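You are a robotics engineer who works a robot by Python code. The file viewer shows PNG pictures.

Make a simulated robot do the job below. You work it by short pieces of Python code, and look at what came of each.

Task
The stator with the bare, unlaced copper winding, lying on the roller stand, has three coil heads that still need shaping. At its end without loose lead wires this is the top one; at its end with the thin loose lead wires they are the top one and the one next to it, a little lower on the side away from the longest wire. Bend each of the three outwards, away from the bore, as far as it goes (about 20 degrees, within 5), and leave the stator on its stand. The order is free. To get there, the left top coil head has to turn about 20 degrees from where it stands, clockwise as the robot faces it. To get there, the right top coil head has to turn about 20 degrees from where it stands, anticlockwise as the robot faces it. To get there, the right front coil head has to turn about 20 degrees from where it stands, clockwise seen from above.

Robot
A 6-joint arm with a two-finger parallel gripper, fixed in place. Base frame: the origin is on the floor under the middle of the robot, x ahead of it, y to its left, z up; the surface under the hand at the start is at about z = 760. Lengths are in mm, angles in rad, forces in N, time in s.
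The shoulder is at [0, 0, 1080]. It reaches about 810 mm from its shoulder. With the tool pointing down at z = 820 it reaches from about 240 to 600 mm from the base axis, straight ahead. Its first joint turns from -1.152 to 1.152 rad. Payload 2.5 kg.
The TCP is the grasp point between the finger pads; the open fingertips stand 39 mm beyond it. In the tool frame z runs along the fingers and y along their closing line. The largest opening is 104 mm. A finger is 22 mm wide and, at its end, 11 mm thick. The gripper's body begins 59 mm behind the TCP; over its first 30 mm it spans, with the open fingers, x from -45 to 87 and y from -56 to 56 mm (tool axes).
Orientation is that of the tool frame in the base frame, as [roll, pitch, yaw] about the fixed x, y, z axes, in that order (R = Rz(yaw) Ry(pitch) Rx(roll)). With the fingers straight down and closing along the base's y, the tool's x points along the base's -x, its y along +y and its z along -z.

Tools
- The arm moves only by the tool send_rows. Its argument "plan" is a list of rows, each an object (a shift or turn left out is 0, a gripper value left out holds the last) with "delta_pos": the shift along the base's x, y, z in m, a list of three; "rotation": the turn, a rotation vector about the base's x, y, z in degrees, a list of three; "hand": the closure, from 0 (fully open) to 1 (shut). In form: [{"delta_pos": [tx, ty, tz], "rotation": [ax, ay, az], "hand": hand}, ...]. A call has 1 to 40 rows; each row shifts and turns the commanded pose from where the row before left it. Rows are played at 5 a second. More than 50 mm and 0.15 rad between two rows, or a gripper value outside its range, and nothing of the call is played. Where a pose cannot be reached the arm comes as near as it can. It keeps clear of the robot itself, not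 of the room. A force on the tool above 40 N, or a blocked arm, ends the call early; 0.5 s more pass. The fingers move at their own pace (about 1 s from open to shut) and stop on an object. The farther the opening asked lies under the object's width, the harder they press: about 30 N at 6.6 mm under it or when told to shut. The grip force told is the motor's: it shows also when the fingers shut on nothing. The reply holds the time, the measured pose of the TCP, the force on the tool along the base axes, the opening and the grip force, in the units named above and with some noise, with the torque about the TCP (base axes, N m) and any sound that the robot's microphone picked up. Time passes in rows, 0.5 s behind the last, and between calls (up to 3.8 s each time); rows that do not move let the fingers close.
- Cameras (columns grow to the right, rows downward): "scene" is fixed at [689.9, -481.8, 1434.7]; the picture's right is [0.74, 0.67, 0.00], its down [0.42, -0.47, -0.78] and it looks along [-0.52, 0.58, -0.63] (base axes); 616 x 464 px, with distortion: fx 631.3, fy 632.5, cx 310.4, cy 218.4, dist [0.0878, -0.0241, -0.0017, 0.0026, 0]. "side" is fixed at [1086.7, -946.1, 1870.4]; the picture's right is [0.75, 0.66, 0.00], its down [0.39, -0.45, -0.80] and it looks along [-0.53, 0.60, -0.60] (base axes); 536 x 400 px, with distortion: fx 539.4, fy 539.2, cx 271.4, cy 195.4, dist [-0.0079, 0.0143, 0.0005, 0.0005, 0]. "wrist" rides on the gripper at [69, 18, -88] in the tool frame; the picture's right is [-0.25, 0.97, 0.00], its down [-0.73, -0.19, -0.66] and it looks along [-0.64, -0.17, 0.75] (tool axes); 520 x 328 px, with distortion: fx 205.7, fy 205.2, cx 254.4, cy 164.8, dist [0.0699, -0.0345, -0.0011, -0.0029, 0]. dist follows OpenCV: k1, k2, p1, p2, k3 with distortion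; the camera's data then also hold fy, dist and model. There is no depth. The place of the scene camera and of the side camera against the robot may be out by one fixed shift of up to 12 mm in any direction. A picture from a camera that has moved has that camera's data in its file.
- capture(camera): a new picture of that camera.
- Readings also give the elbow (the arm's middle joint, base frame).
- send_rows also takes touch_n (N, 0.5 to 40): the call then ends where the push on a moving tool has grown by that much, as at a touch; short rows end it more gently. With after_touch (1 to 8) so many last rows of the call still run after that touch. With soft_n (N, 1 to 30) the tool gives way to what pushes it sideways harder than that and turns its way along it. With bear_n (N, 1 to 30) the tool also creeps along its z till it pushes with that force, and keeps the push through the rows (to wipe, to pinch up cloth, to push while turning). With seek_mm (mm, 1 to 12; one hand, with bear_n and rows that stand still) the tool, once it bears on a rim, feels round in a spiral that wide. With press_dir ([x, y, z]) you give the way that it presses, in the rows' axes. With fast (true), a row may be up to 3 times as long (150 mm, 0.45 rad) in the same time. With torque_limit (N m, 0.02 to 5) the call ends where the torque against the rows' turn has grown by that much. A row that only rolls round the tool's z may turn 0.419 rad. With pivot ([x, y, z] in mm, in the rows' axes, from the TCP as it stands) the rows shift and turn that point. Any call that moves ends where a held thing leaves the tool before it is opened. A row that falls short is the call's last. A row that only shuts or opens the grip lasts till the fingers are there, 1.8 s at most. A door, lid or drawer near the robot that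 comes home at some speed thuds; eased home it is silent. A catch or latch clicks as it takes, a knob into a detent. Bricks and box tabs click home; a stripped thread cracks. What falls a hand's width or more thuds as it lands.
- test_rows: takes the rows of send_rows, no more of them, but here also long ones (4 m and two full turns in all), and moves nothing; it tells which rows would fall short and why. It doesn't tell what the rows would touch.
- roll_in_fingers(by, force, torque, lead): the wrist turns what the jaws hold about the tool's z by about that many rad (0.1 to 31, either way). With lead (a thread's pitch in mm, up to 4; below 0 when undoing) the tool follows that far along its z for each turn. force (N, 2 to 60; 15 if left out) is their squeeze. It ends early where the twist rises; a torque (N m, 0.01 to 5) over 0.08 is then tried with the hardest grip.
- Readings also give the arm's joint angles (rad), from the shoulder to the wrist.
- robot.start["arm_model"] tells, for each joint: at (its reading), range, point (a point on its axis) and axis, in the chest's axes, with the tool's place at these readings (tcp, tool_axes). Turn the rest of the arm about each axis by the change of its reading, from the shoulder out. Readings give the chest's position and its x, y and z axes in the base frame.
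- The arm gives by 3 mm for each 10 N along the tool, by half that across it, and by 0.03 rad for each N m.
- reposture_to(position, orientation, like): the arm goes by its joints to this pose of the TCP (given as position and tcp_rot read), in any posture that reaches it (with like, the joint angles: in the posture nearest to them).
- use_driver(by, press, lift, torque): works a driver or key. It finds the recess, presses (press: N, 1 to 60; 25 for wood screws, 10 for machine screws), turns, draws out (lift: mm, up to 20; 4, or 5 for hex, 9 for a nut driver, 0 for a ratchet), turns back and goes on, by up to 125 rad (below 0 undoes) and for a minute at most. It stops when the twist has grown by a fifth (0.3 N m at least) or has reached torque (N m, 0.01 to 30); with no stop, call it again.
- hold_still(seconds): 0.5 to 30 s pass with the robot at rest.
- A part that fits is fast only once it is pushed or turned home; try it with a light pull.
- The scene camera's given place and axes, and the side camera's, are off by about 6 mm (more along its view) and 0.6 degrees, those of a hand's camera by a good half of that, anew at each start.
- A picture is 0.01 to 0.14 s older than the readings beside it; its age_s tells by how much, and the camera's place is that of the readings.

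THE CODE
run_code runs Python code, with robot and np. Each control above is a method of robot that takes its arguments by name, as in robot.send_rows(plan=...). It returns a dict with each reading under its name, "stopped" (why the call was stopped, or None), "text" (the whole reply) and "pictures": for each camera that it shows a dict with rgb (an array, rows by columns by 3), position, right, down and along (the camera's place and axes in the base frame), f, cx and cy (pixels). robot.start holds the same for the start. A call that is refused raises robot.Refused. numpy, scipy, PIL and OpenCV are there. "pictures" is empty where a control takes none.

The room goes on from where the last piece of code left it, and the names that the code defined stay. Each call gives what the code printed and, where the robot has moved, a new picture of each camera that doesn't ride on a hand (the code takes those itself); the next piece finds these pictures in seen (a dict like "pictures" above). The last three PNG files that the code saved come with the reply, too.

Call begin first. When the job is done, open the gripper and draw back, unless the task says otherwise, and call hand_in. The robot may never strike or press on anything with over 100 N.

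Request:
begin()

```text
The code runs in /workdir/runs/start0.
t: 0.0
position: [339.9, -32.0, 1049.4]
tcp_rot: [3.139, 0.001, -3.141]
wrist_force: [-0.8, -0.4, -0.2]
ft_torque: [0.0, -0.05, 0.02]
width: 104.0
finger_force: 0.0
joint angles: [0.094, 0.237, 0.0, 1.955, -0.297, 1.108, -0.396]
elbow: [104.3, -10.7, 1392.6]
chest position: [-1.4, 0.8, 1081.2]
chest axes: [[1.0, -0.0002, 0.0], [0.0002, 1.0, 0.0], [0.0, 0.0, 1.0]]
at 0 s; pictures: scene, side
```

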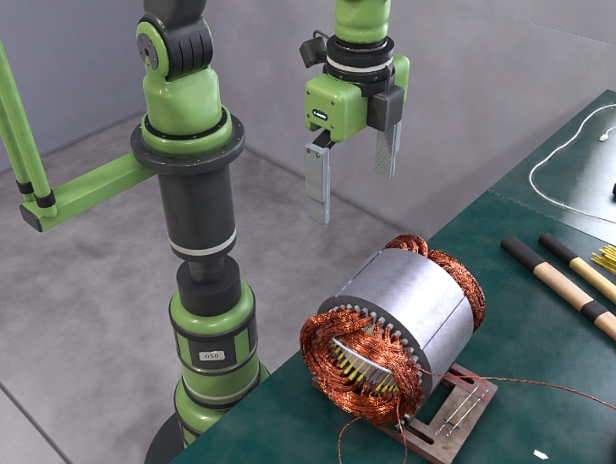

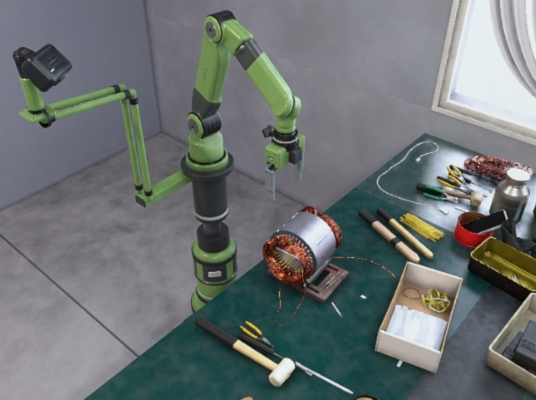

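```python
from PIL import Image
import json
print({k:v for k,v in robot.start.items() if k not in('pictures',)})
for k,p in robot.start['pictures'].items():
    print(k,{a:b for a,b in p.items() if a!='rgb'})
r=robot.capture(camera='wrist')
print(r.keys())
p=r['pictures']['wrist']
print({a:b for a,b in p.items() if a!='rgb'})
Image.fromarray(p['rgb']).resize((1560,984),Image.LANCZOS).save('w0.png')
s=robot.start['pictures']['scene']['rgb']
Image.fromarray(s).crop((270,200,540,464)).resize((1080,1056),Image.LANCZOS).save('s0.png')
s=robot.start['pictures']['side']['rgb']
Image.fromarray(s).crop((230,180,410,340)).resize((1080,960),Image.LANCZOS).save('d0.png')
```

```text
{'stopped': None, 'text': 't: 0.0\nposition: [339.9, -32.0, 1049.4]\ntcp_rot: [3.139, 0.001, -3.141]\nwrist_force: [-0.8, -0.4, -0.2]\nft_torque: [0.0, -0.05, 0.02]\nwidth: 104.0\nfinger_force: 0.0\njoint angles: [0.094, 0.237, 0.0, 1.955, -0.297, 1.108, -0.396]\nelbow: [104.3, -10.7, 1392.6]\nchest position: [-1.4, 0.8, 1081.2]\nchest axes: [[1.0, -0.0002, 0.0], [0.0002, 1.0, 0.0], [0.0, 0.0, 1.0]]', 't': 0.0, 'position': [339.9, -32.0, 1049.4], 'tcp_rot': [3.139, 0.001, -3.141], 'wrist_force': [-0.8, -0.4, -0.2], 'ft_torque': [0.0, -0.05, 0.02], 'width': 104.0, 'finger_force': 0.0, 'joint angles': [0.094, 0.237, 0.0, 1.955, -0.297, 1.108, -0.396], 'elbow': [104.3, -10.7, 1392.6], 'chest position': [-1.4, 0.8, 1081.2], 'chest axes': [[1.0, -0.0002, 0.0], [0.0002, 1.0, 0.0], [0.0, 0.0, 1.0]], 'arm_model': {'at': [0.09442, 0.23789, 0.0, 1.95529, -0.29723, 1.10811, -0.39636], 'range': [[-1.11701, 1.11701], [-1.46608, 2.05949], [0.0, 0.0], [0.03491, 2.56563], [-2.86234, 2.86234], [-2.86234, 2.86234], [-3.00197, 3.00197]], 'point': [[0.0, 0.0, -115.0], [0.0, 0.0, 0.0], [23.2, -2.2, 96.2], [103.9, -9.8, 314.3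], [189.7, -18.0, 286.1], [338.2, -32.0, 179.1], [338.3, -31.9, 115.1]], 'axis': [[0.0, 0.0, -1.0], [0.0943, 0.9955, 0.0], [0.0, 0.0, 0.0], [0.0943, 0.9955, 0.0], [0.8088, -0.0766, -0.583], [0.3355, 0.7999, -0.4976], [0.0025, 0.0021, -1.0]], 'slides': [False, False, False, False, False, False, False], 'tcp': [338.7, -31.6, -29.4], 'tool_axes': [[-1.0, -0.0002, -0.0025], [-0.0002, 1.0, 0.0021], [0.0025, 0.0021, -1.0]]}}
scene {'position': array([ 689.9, -481.8, 1434.7]), 'right': array([0.7418, 0.6707, 0.    ]), 'down': array([ 0.4211, -0.4658, -0.7783]), 'along': array([-0.522 ,  0.5773, -0.6279]), 'f': 631.3, 'cx': 310.4, 'cy': 218.4, 'fy': 632.5, 'dist': array([ 0.0878, -0.0241, -0.0017,  0.0026,  0.    ]), 'model': 'radial', 'age_s': 0.094}
wrist {'position': array([ 271.9,  -13.3, 1137.1]), 'right': array([0.2534, 0.9674, 0.0014]), 'down': array([ 0.7286, -0.1918,  0.6576]), 'along': array([ 0.6364, -0.1656, -0.7534]), 'f': 205.7, 'cx': 254.4, 'cy': 164.8, 'fy': 205.2, 'dist': array([ 0.0699, -0.0345, -0.0011, -0.0029,  0.    ]), 'model': 'radial', 'age_s': 0.014}
side {'position': array([1086.7, -946.1, 1870.4]), 'right': array([0.752 , 0.6592, 0.    ]), 'down': array([ 0.3945, -0.45  , -0.8012]), 'along': array([-0.5281,  0.6025, -0.5984]), 'f': 539.4, 'cx': 271.4, 'cy': 195.4, 'fy': 539.2, 'dist': array([-0.0079,  0.0143,  0.0005,  0.0005,  0.    ]), 'model': 'radial', 'age_s': 0.089}
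dict_keys(['stopped', 'text', 'taken', 'pictures'])
{'position': array([ 271.9,  -13.3, 1137.1]), 'right': array([0.2534, 0.9674, 0.0014]), 'down': array([ 0.7286, -0.1918,  0.6576]), 'along': array([ 0.6364, -0.1656, -0.7534]), 'f': 205.7, 'cx': 254.4, 'cy': 164.8, 'fy': 205.2, 'dist': array([ 0.0699, -0.0345, -0.0011, -0.0029,  0.    ]), 'model': 'radial', 'age_s': 0.014}
at 0 s; pictures: w0.png, s0.png, d0.png
```

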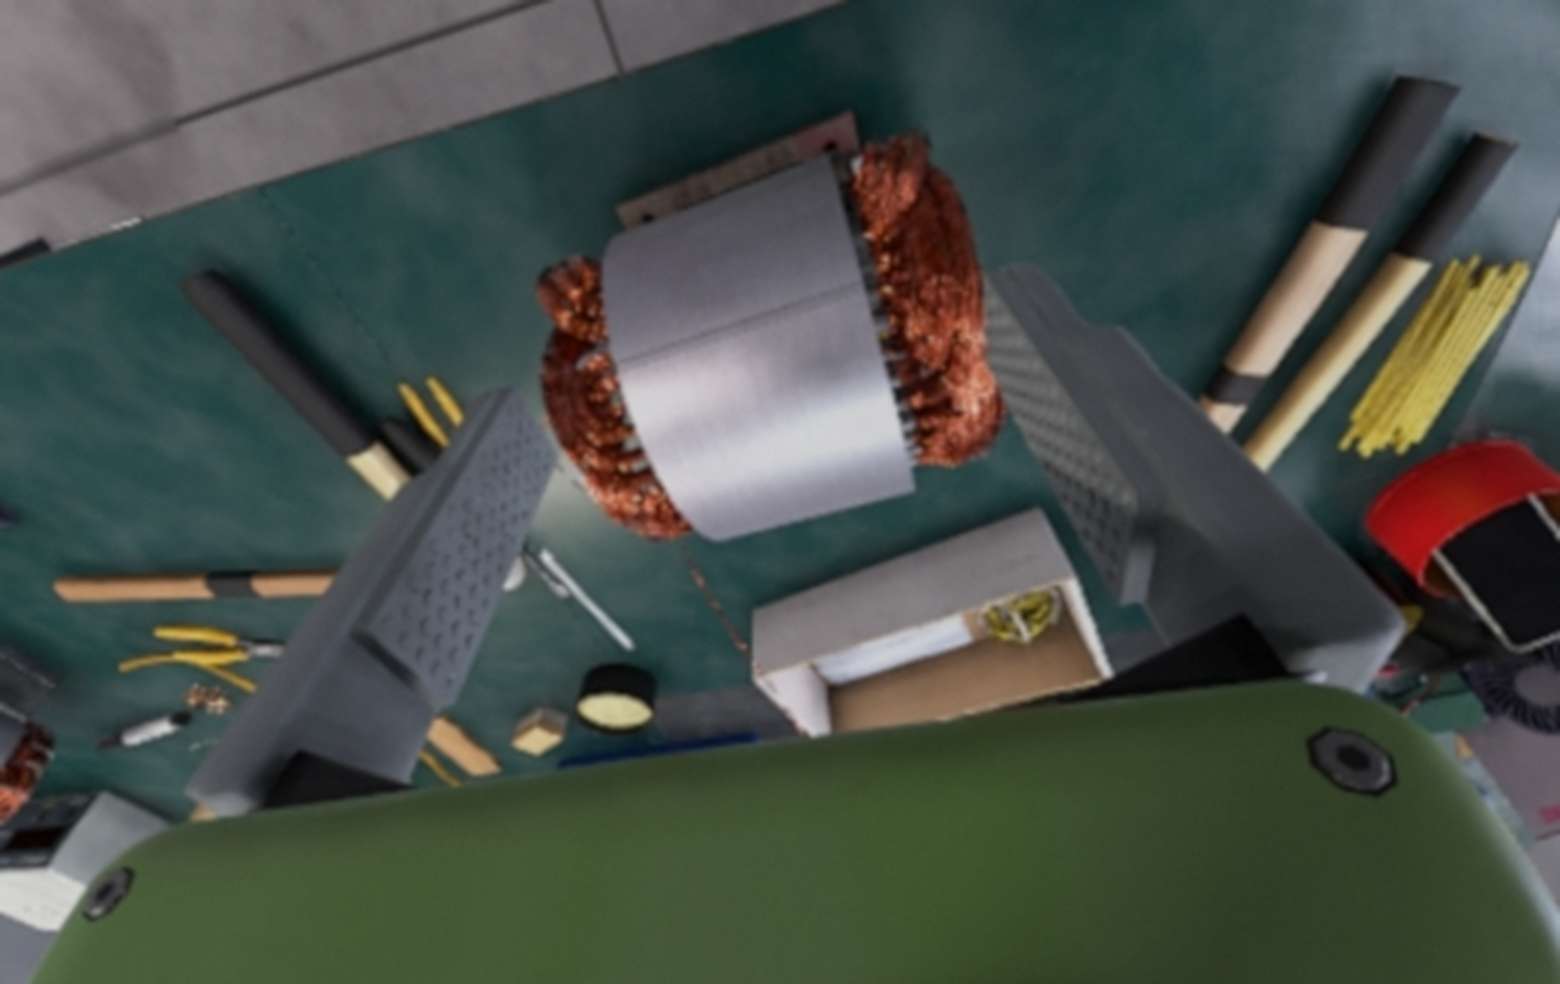

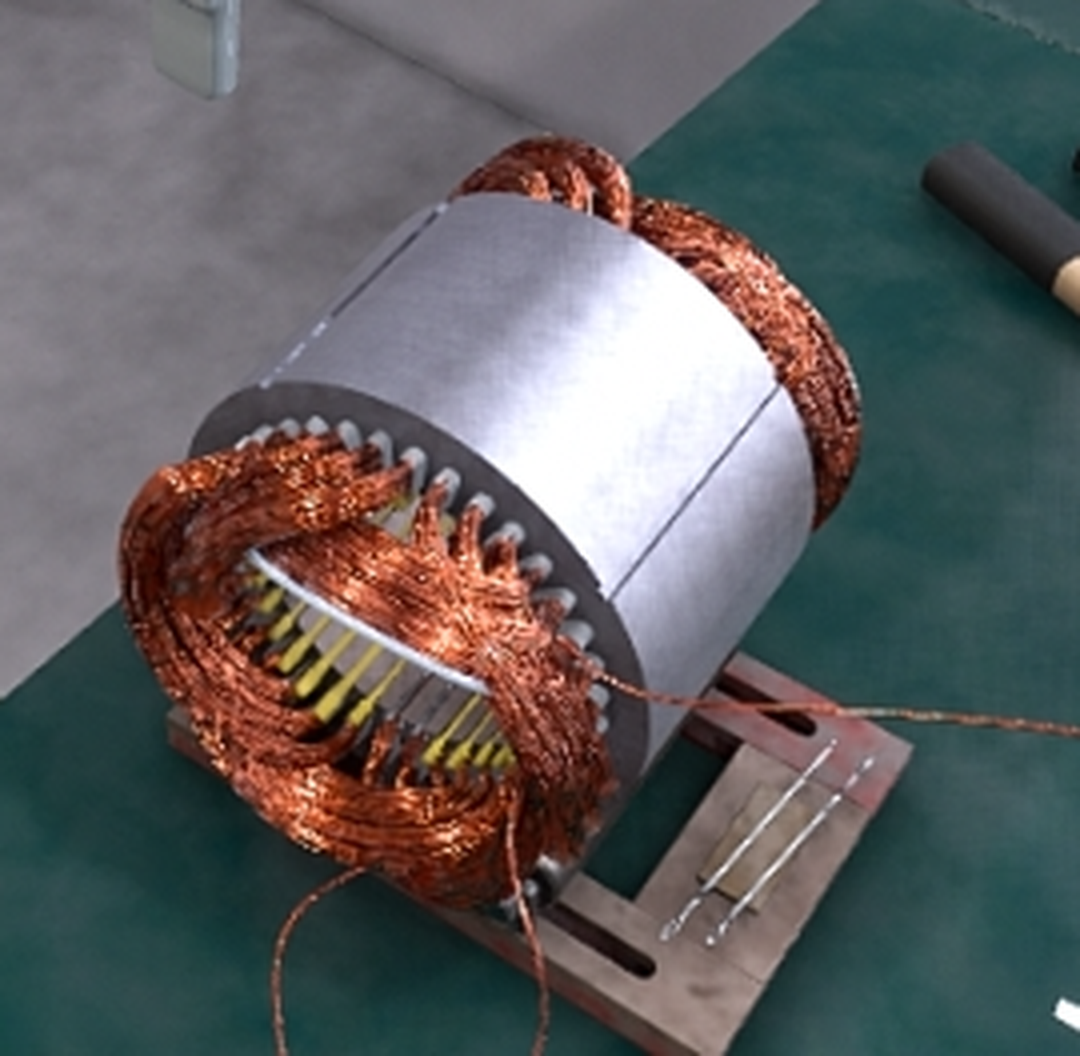

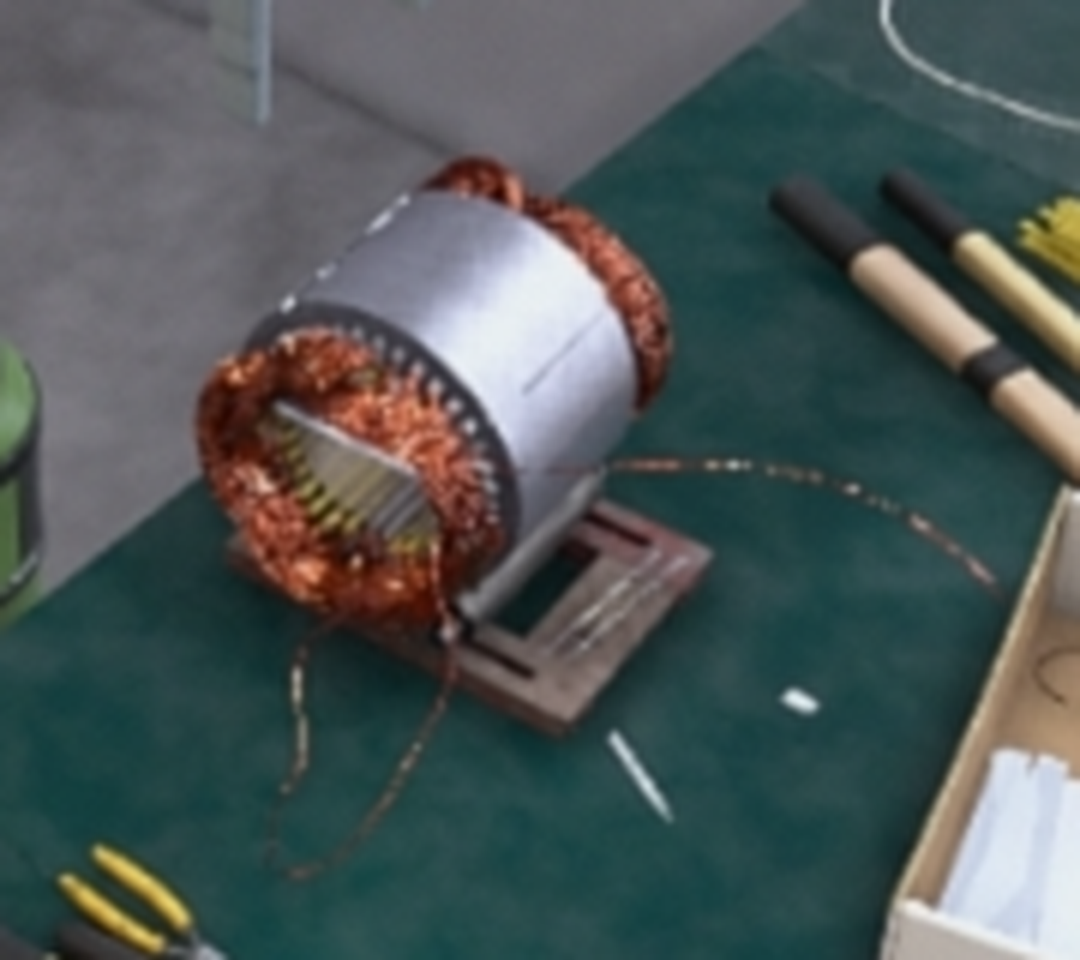

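```python
import cv2
from scipy.spatial.transform import Rotation as Rot
from PIL import ImageDraw
def Kof(p): return np.array([[p['f'],0,p['cx']],[0,p.get('fy',p['f']),p['cy']],[0,0,1.]])
def Rof(p): return np.array([p['right'],p['down'],p['along']],float)
def proj(p,X):
    X=np.atleast_2d(np.array(X,float))
    Xc=(X-np.array(p['position']))@Rof(p).T
    uv,_=cv2.projectPoints(Xc.reshape(-1,1,3),np.zeros(3),np.zeros(3),Kof(p),np.array(p['dist'],float))
    return uv.reshape(-1,2)
def ray(p,uv):
    n=cv2.undistortPoints(np.array(uv,float).reshape(1,1,2),Kof(p),np.array(p['dist'],float)).ravel()
    d=Rof(p).T@np.array([n[0],n[1],1.]); return np.array(p['position'],float),d/np.linalg.norm(d)
def tri(obs):
    A=np.zeros((3,3));b=np.zeros(3)
    rs=[ray(p,uv) for p,uv in obs]
    for o,d in rs:
        M=np.eye(3)-np.outer(d,d);A+=M;b+=M@o
    X=np.linalg.solve(A,b)
    return X,[np.linalg.norm(np.cross(X-o,d)) for o,d in rs]
def onplane(p,uv,ax,val):
    o,d=ray(p,uv); return o+d*(val-o[ax])/d[ax]
S0=robot.start['pictures']['scene'];D0=robot.start['pictures']['side'];W0=r['pictures']['wrist']
np.set_printoptions(precision=1,suppress=True)
# seam ends
sc=lambda u,v:(270+u/4-.5,200+v/4-.5)
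sd=lambda u,v:(230+u/6-.5,180+v/6-.5)
sw=lambda u,v:(u/3-.5,v/3-.5)
print(tri([(S0,sc(262,385)),(W0,sw(617,363))]))
print(tri([(S0,sc(447,203)),(W0,sw(862,283))]))
for uv in [(912,745),(720,1056),(170,712),(735,650)]:
    print(onplane(S0,sc(*uv),2,772))
for uv in [(618,208),(852,112)]:
    print(onplane(W0,sw(*uv),2,772))
```

```text
(array([375. , -96.5, 922.3]), [np.float64(2.7307256537976374), np.float64(2.7307256537975855)])
(array([367.6,  -0.2, 921.5]), [np.float64(2.2769395967894757), np.float64(2.276939596789529)])
[534.2  37.5 772. ]
[546.1 -91.6 772. ]
[ 355.9 -109.6  772. ]
[474.5  32.  772. ]
[ 356. -118.  772.]
[343.9  14.  772. ]
at 0 s; pictures: none, as the robot has not moved
```

```python
def Rfrom(rpy): return Rot.from_euler('xyz',rpy).as_matrix()
last=robot.start
def cur():
    return np.array(last['position'],float),Rfrom(last['tcp_rot'])
def Rtool(z,x):
    z=np.array(z,float);z/=np.linalg.norm(z);x=np.array(x,float);x-=z*(x@z);x/=np.linalg.norm(x)
    return np.column_stack([x,np.cross(z,x),z])
def rows_to(P,R=None,step=30,rstep=6,hand=None,frm=None,nmin=1):
    p0,R0=frm if frm is not None else cur()
    if R is None:R=R0
    dp=np.array(P,float)-p0; rv=Rot.from_matrix(R@R0.T).as_rotvec(degrees=True)
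    n=max(nmin,int(np.ceil(np.linalg.norm(dp)/step)),int(np.ceil(np.linalg.norm(rv)/rstep)))
    row={'delta_pos':list(dp/n/1000),'rotation':list(rv/n)}
    if hand is not None: row['hand']=hand
    return [dict(row) for _ in range(n)]
def show(r):
    print('t',r['t'],'pos',r['position'],'rot',r['tcp_rot'],'F',r['wrist_force'],'T',r['ft_torque'],'w',r['width'],'ff',r['finger_force'],'stop',r['stopped'])
def send(plan,quiet=False,**kw):
    global last
    r=robot.send_rows(plan=plan,**kw); last=r
    if not quiet: show(r)
    return r
def move(P,R=None,step=30,rstep=6,hand=None,**kw):
    rows=rows_to(P,R,step,rstep,hand)
    for i in range(0,len(rows),40):
        r=send(rows[i:i+40],**kw)
        if r['stopped']: break
    return r
def test(P,R=None,frm=None):
    r=robot.test_rows(plan=rows_to(P,R,step=50,rstep=8,frm=frm)); print(r['text'])
views={}
def cap(name,cam='wrist',sc=3,save=True):
    p=robot.capture(camera=cam)['pictures'][cam]; views[name]=p
    if save:
        h,w=p['rgb'].shape[:2]
        Image.fromarray(p['rgb']).resize((w*sc,h*sc),Image.LANCZOS).save(name+'.png')
    return p
views['W0']=W0
RA=Rtool([0,0.35,-1],[0,-1,0])
test([390,-220,990],RA)
RB=Rtool([0,-0.35,-1],[0,1,0])
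test([390,130,990],RB)
```

```text
every row is in reach
every row is in reach
at 0 s; pictures: scene, side
```

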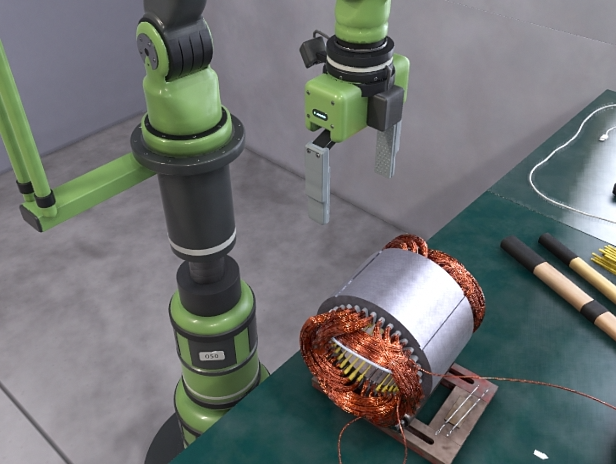

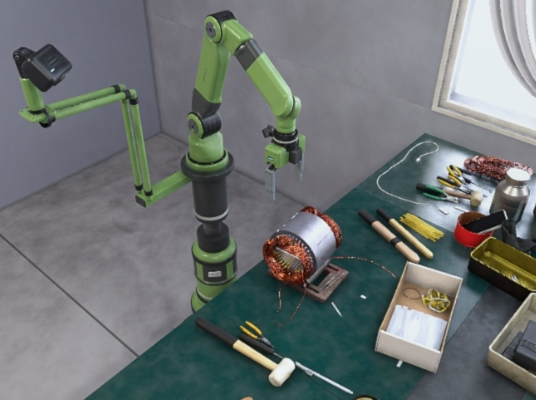

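```python
move([390,-120,1030],Rtool([0,0,-1],[0,-1,0]))
cap('a1')
move([390,-200,980],Rtool([0,0.2,-1],[0,-1,0]))
cap('a2')
```

```text
t 3.5 pos [387.9, -118.2, 1031.3] rot [3.14, 0.005, -1.571] F [-0.2, -0.3, -0.6] T [0.0, 0.03, 0.01] w 104.0 ff 0.2 stop None
t 4.7 pos [389.6, -201.9, 979.9] rot [-3.139, 0.192, -1.57] F [-0.4, -0.2, -0.4] T [-0.03, 0.01, 0.01] w 104.0 ff 0.1 stop None
at 5 s; pictures: scene, side, a1.png, a2.png
```

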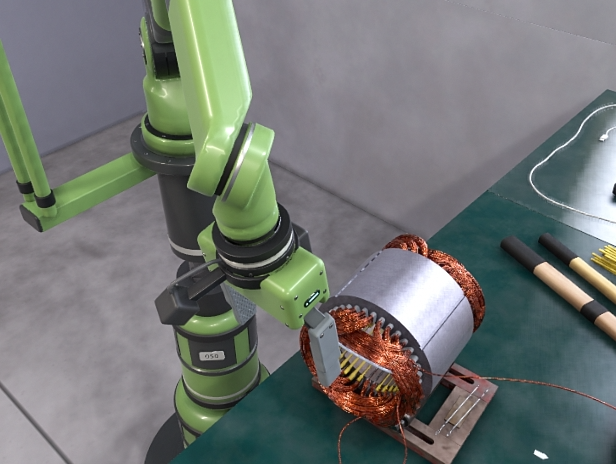

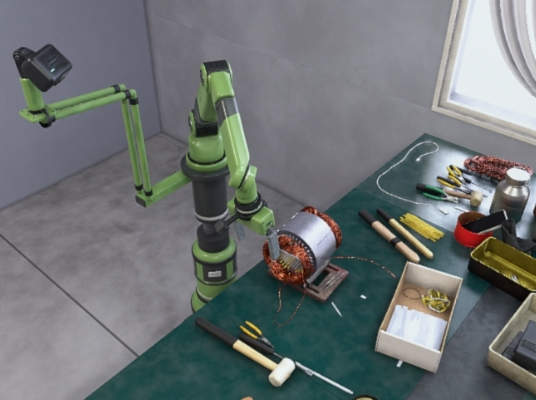

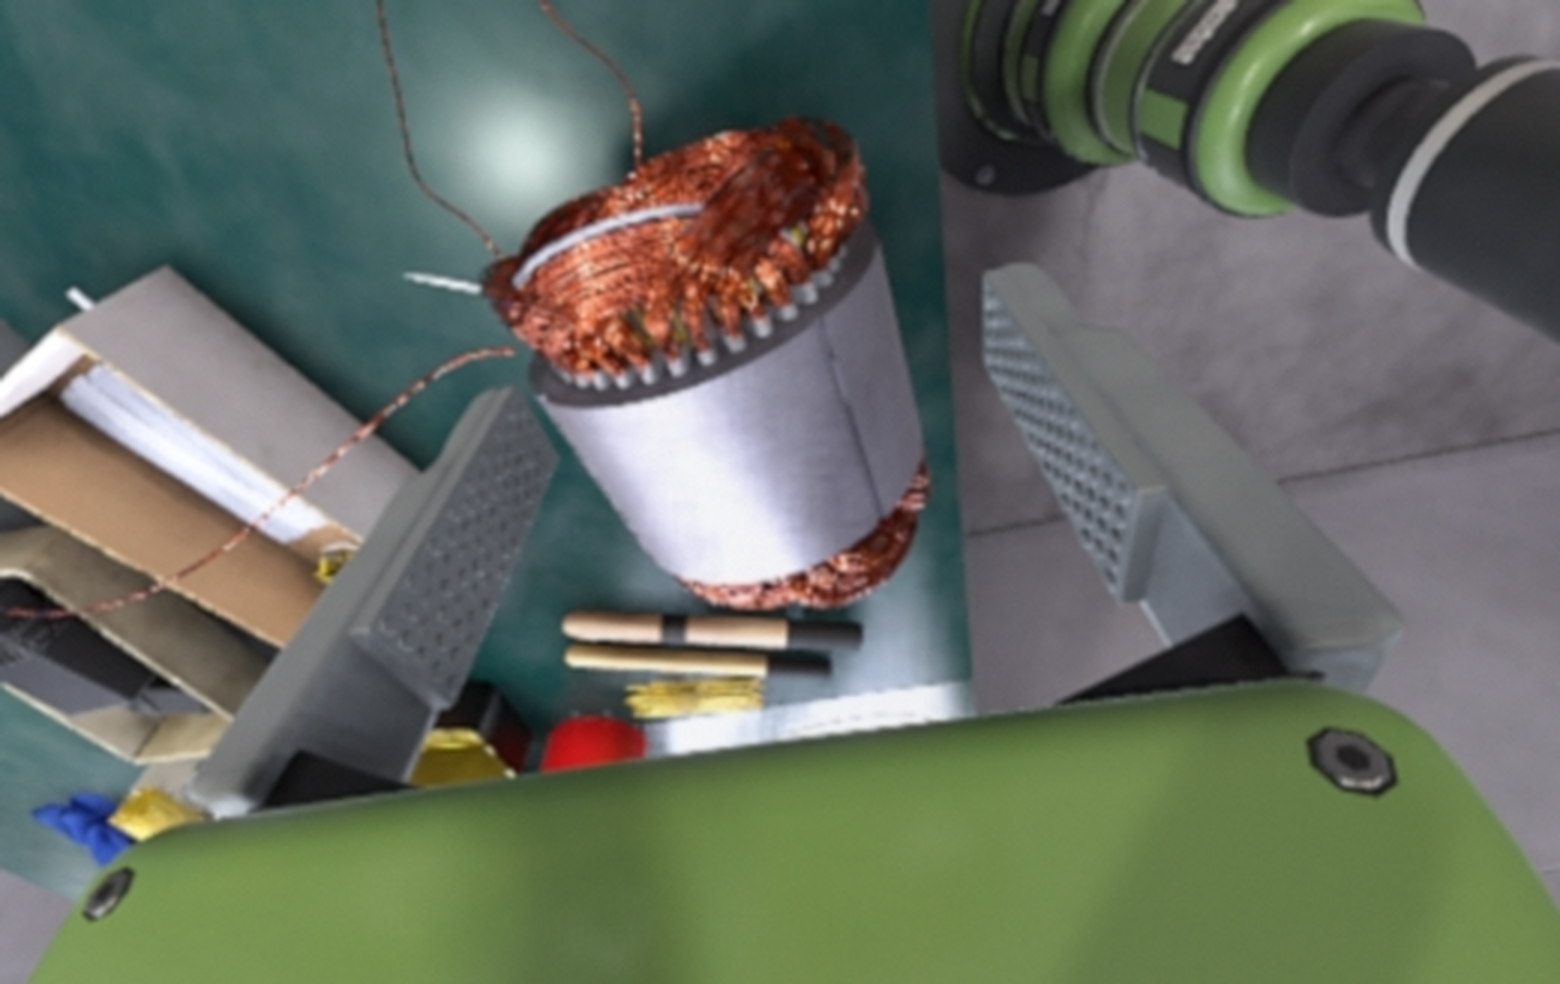

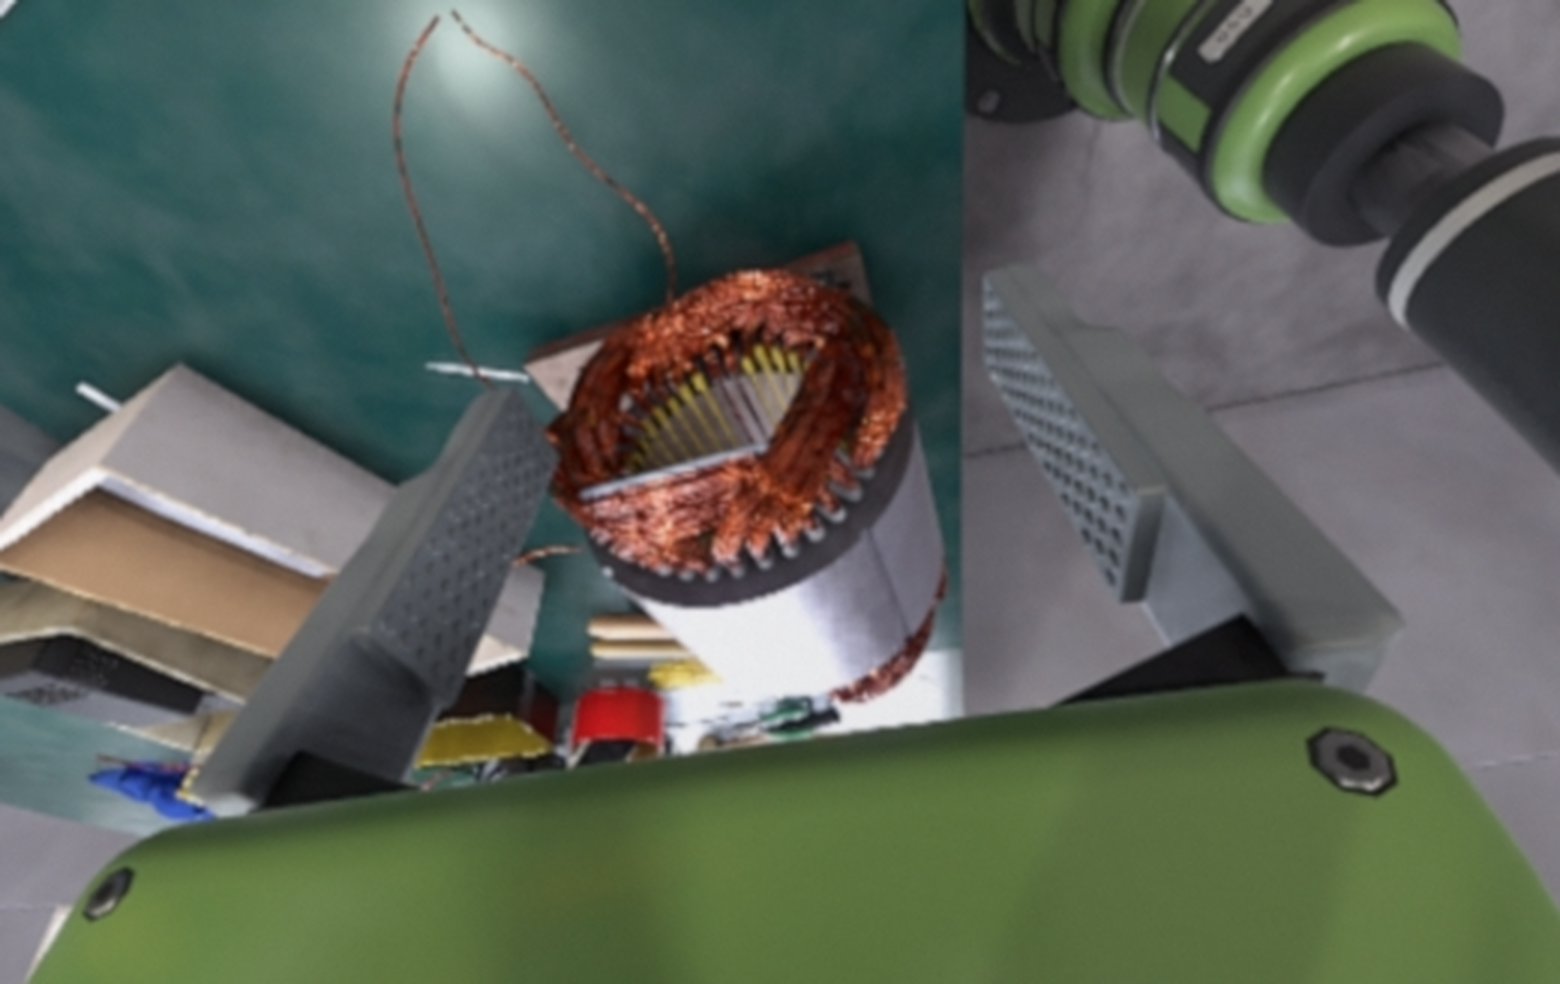

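```python
def zoom(name,box,sc=6,rot=0,out=None,p=None):
    p=p or views[name]
    im=Image.fromarray(p['rgb']).crop(box); im=im.resize((im.width*sc,im.height*sc),Image.BICUBIC)
    if rot: im=im.rotate(rot,expand=True)
    im.save(out or name+'_z.png')
def virt(p,target,up=(0,0,1),half=110,N=1000):
    # re-render picture as an upright pinhole view centred on target
    o=np.array(p['position'],float); a=np.array(target,float)-o; D=np.linalg.norm(a); a/=D
    rt=np.cross(a,up); rt/=np.linalg.norm(rt); dn=np.cross(a,rt)
    f=N/2/half*D
    q=dict(position=o,right=rt,down=dn,along=a,f=f,fy=f,cx=N/2,cy=N/2,dist=np.zeros(5))
    u,v=np.meshgrid(np.arange(N),np.arange(N))
    d=a+((u-N/2)/f)[...,None]*rt+((v-N/2)/f)[...,None]*dn
    c=d@Rof(p).T; x=c[...,0]/c[...,2]; y=c[...,1]/c[...,2]
    k1,k2,p1,p2,k3=p['dist']; r2=x*x+y*y; g=1+k1*r2+k2*r2**2+k3*r2**3
    xd=x*g+2*p1*x*y+p2*(r2+2*x*x); yd=y*g+p1*(r2+2*y*y)+2*p2*x*y
    mx=(xd*p['f']+p['cx']).astype(np.float32); my=(yd*p.get('fy',p['f'])+p['cy']).astype(np.float32)
    mx[(r2>3)|(c[...,2]<=0)]=-10
    q['rgb']=cv2.remap(p['rgb'],mx,my,cv2.INTER_CUBIC)
    return q
def capn(name,n=4,cam='wrist'):
    ps=[robot.capture(camera=cam)['pictures'][cam] for _ in range(n)]
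    p=dict(ps[-1]); p['rgb']=np.mean([q['rgb'].astype(float) for q in ps],0).round().astype(np.uint8)
    for k in('position','right','down','along'): p[k]=np.mean([q[k] for q in ps],0)
    views[name]=p; return p
V={}
def vs(name,target,up=(0,0,1),half=110,N=1000,gam=0.8):
    q=virt(views[name],target,up,half,N); V[name]=q
    Image.fromarray((255*(q['rgb']/255.)**gam).astype(np.uint8)).save(name+'_v.png'); return q
move([400,-215,920],Rtool([0,0.5,-1],[0,-1,0]))
capn('a3'); vs('a3',[410,-115,860])
move([400,-205,870],Rtool([0,0.75,-1],[0,-1,0]))
capn('a4'); vs('a4',[410,-115,860]);
```

```text
t 5.7 pos [399.1, -216.3, 921.2] rot [3.142, 0.469, -1.568] F [-0.3, 0.6, 0.6] T [0.02, 0.02, -0.03] w 104.0 ff 0.0 stop None
t 6.7 pos [399.9, -203.2, 870.2] rot [3.138, 0.638, -1.577] F [-0.1, -0.1, 0.4] T [0.03, -0.02, -0.01] w 104.0 ff 0.0 stop None
at 7 s; pictures: scene, side, a3_v.png, a4_v.png
```

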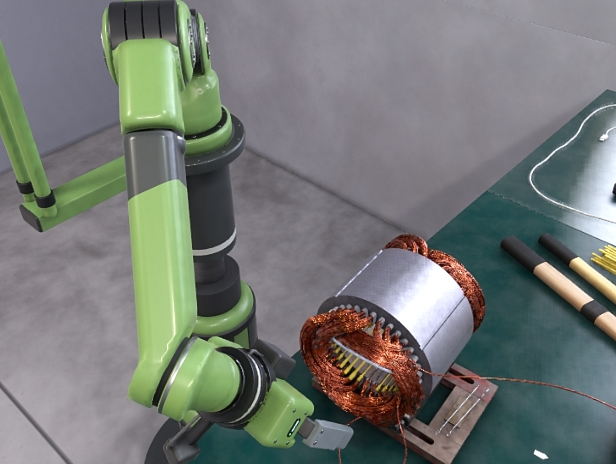

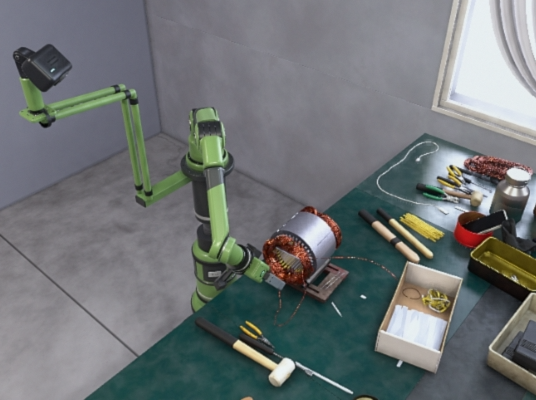

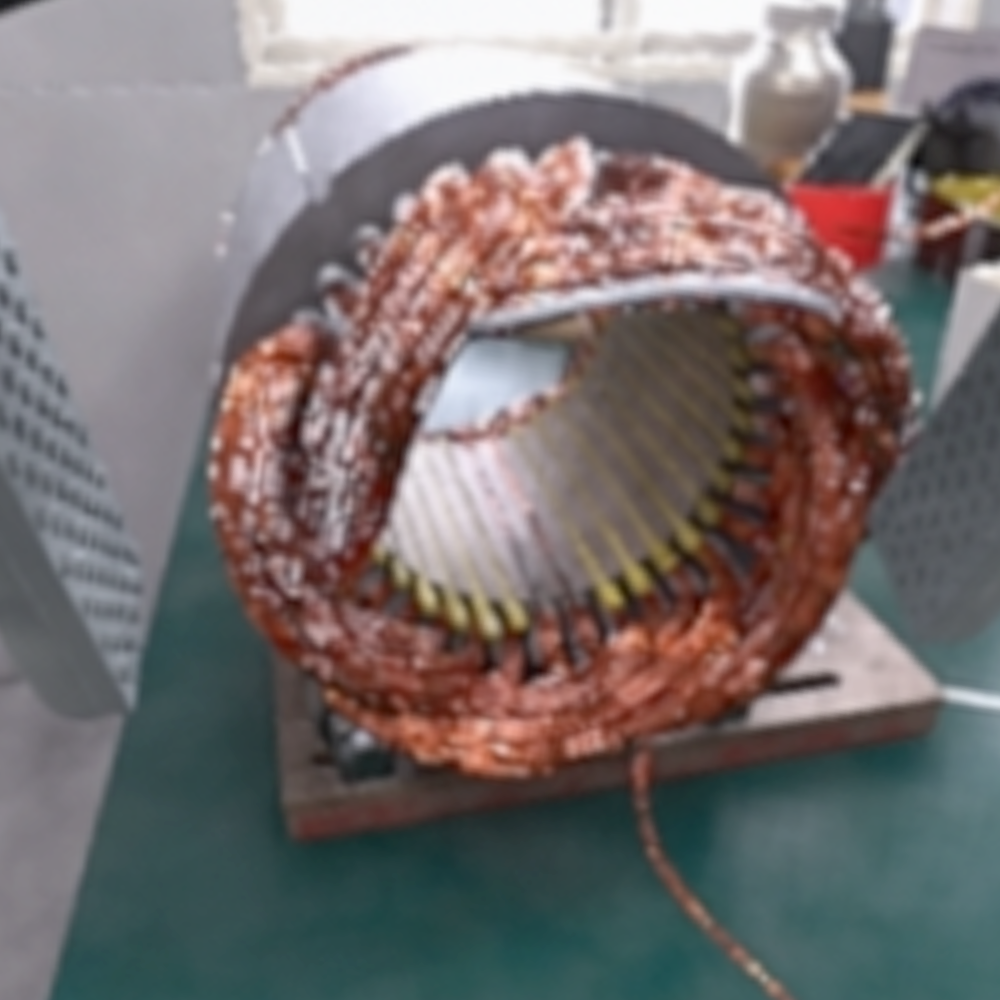

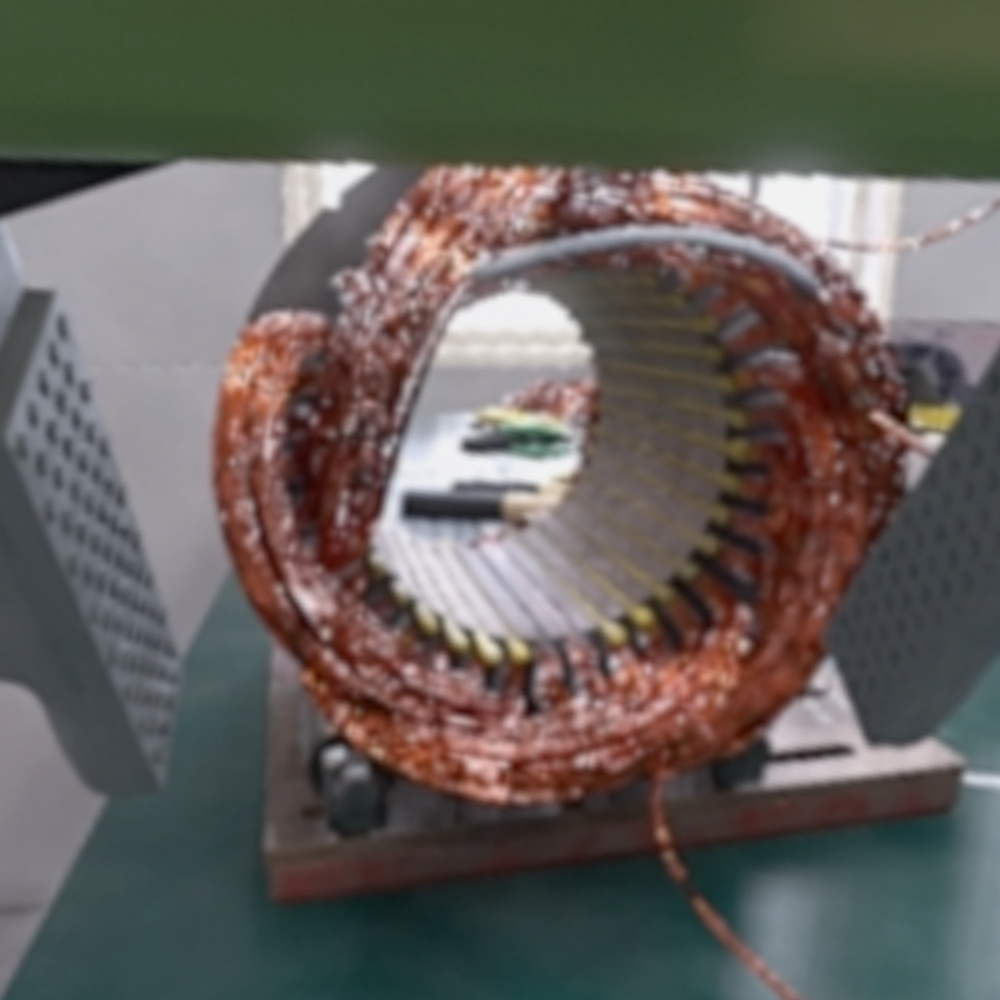

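```python
move([400,-225,900],Rtool([0,0.7,-1],[0,-1,0]))
Rz=lambda d:Rot.from_euler('z',d,degrees=True).as_matrix()
move([470,-215,900],Rz(25)@Rtool([0,0.7,-1],[0,-1,0]))
capn('a5'); vs('a5',[410,-115,860])
move([425,-225,890],Rz(5)@Rtool([0,0.75,-1],[0,-1,0]))
capn('a6'); vs('a6',[410,-115,860])
move([340,-215,900],Rz(-30)@Rtool([0,0.6,-1],[0,-1,0]))
capn('a7'); vs('a7',[410,-115,860]);
```

```text
t 7.6 pos [402.0, -224.7, 898.3] rot [-3.141, 0.616, -1.574] F [0.5, 0.1, -0.1] T [0.0, 0.01, 0.01] w 104.0 ff 0.0 stop None
t 8.3 pos [415.5, -221.6, 897.5] rot [3.131, 0.607, -1.494] F [0.6, 0.2, -0.2] T [-0.01, -0.02, -0.02] w 104.0 ff 0.1 stop None
t 8.8 pos [421.4, -221.4, 893.3] rot [3.139, 0.613, -1.497] F [0.9, 0.0, 0.1] T [-0.01, -0.02, 0.01] w 104.0 ff 0.0 stop None
t 10.5 pos [339.1, -215.5, 901.7] rot [-3.141, 0.538, -2.1] F [-0.2, 1.1, -0.6] T [0.02, -0.02, 0.04] w 104.0 ff 0.0 stop None
at 10 s; pictures: scene, side, a5_v.png, a6_v.png, a7_v.png
```

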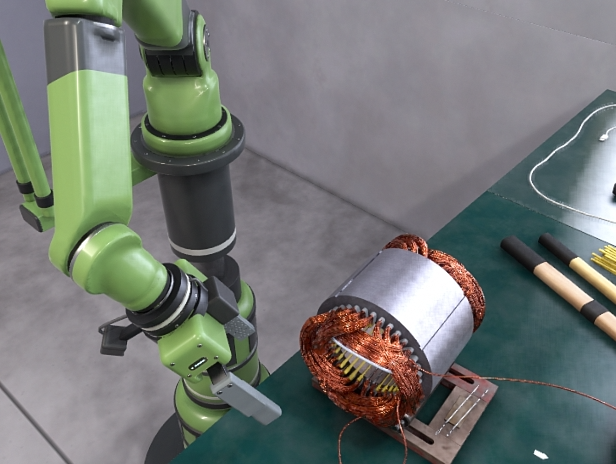

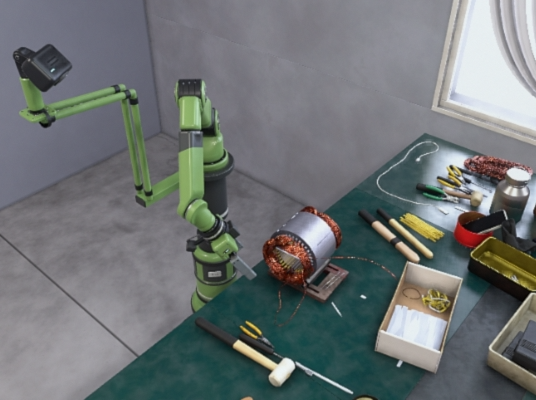

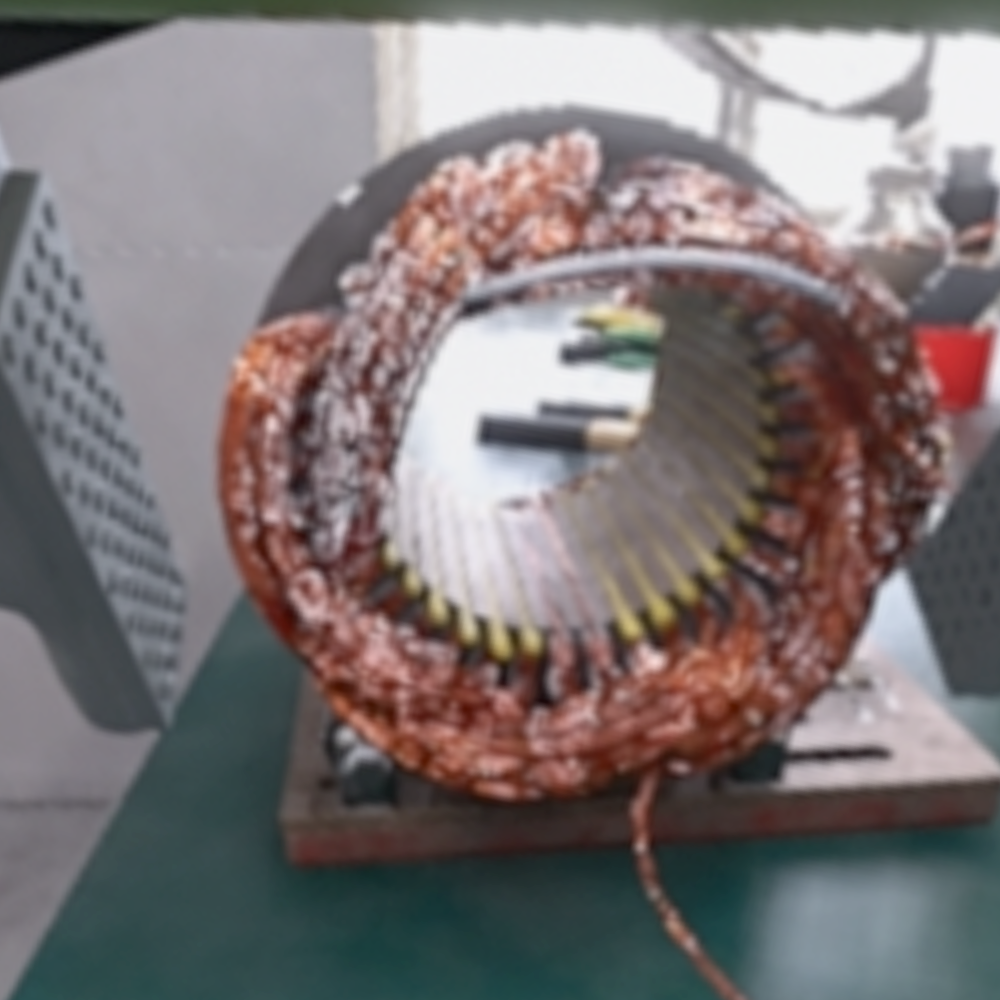

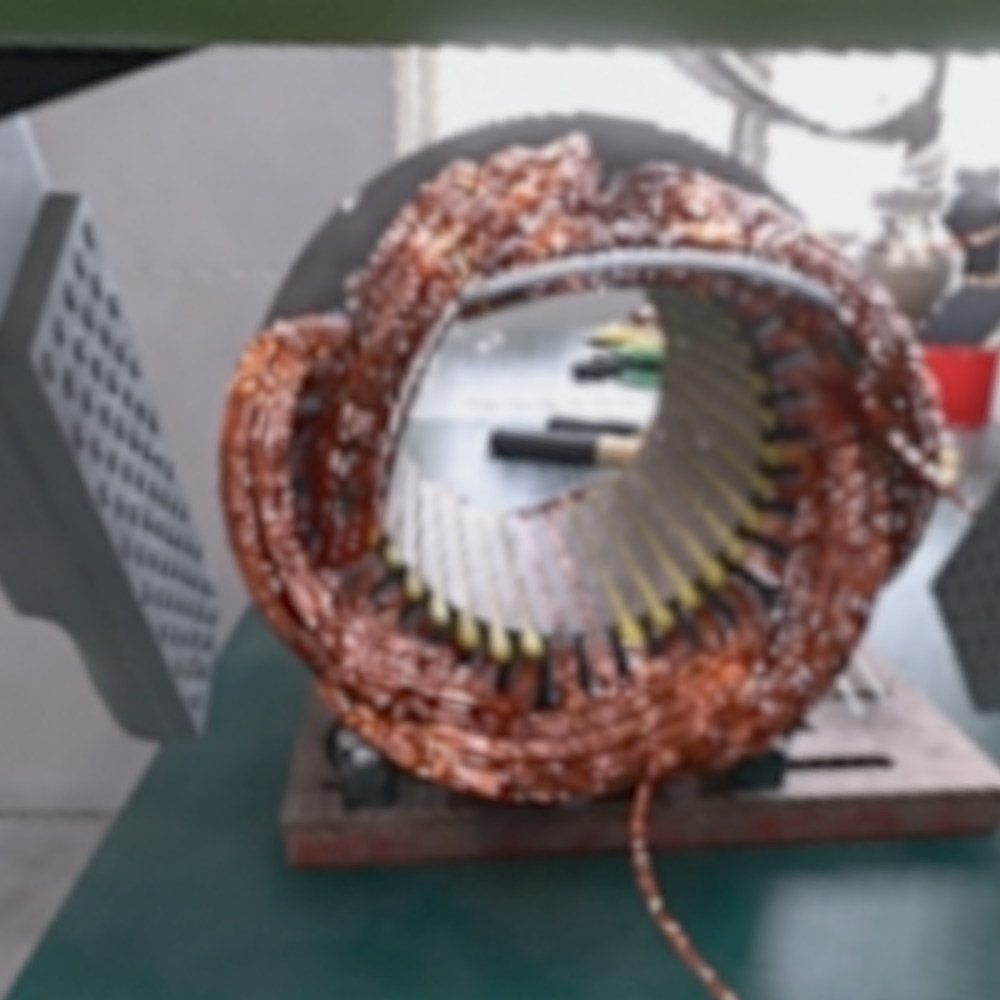

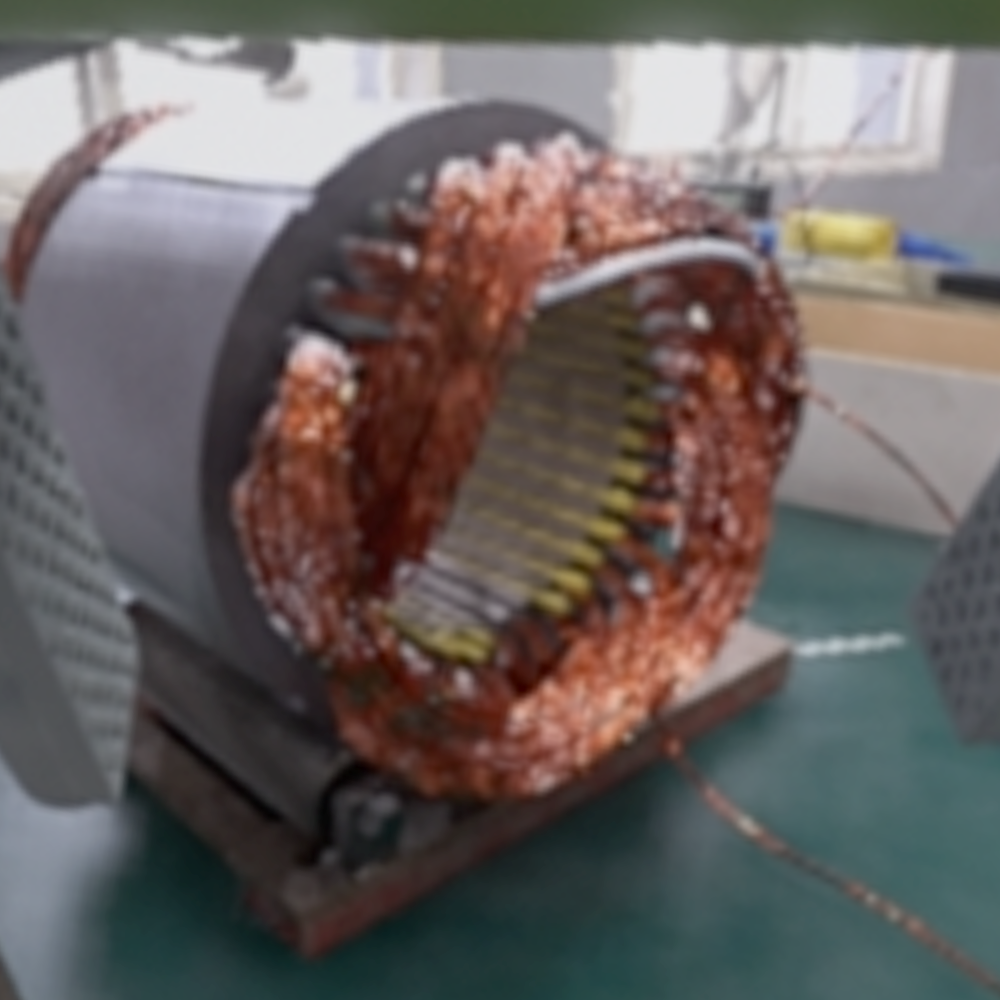

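```python
print(last['joint angles'])
move([340,-215,1020],Rtool([0,0,-1],[-1,-1,0]))
move([370,-115,1000],Rtool([0,0,-1],[-1,0,0]))
capn('b1'); vs('b1',[410,-100,880],half=100)
move([470,-115,1000],Rtool([-0.15,0,-1],[-1,0,0]))
capn('b2'); vs('b2',[410,-100,880],up=(1,0,0),half=100)
move([460,15,1000],Rtool([-0.15,0,-1],[-1,0,0]))
capn('b3'); vs('b3',[405,0,880],up=(1,0,0),half=100);
```

```text
[0.826, 0.785, 0.0, 1.794, 0.428, 1.018, -2.683]
t 12.1 pos [339.8, -215.2, 1021.7] rot [3.14, 0.003, -2.351] F [0.2, -0.6, 0.0] T [0.01, 0.04, 0.02] w 104.0 ff 0.1 stop None
t 14.2 pos [370.5, -115.2, 996.9] rot [3.137, 0.005, 3.137] F [-0.8, -1.2, 0.0] T [-0.01, 0.01, 0.03] w 104.0 ff 0.1 stop None
t 15.4 pos [468.4, -114.0, 1001.0] rot [-3.139, -0.157, -3.137] F [0.1, 0.2, 0.0] T [-0.01, 0.02, 0.02] w 104.0 ff 0.0 stop None
t 16.9 pos [462.6, 14.1, 1000.2] rot [3.141, -0.148, -3.138] F [0.3, -0.2, 0.0] T [0.01, 0.01, 0.0] w 104.0 ff 0.1 stop None
at 17 s; pictures: scene, side, b1_v.png, b2_v.png, b3_v.png
```

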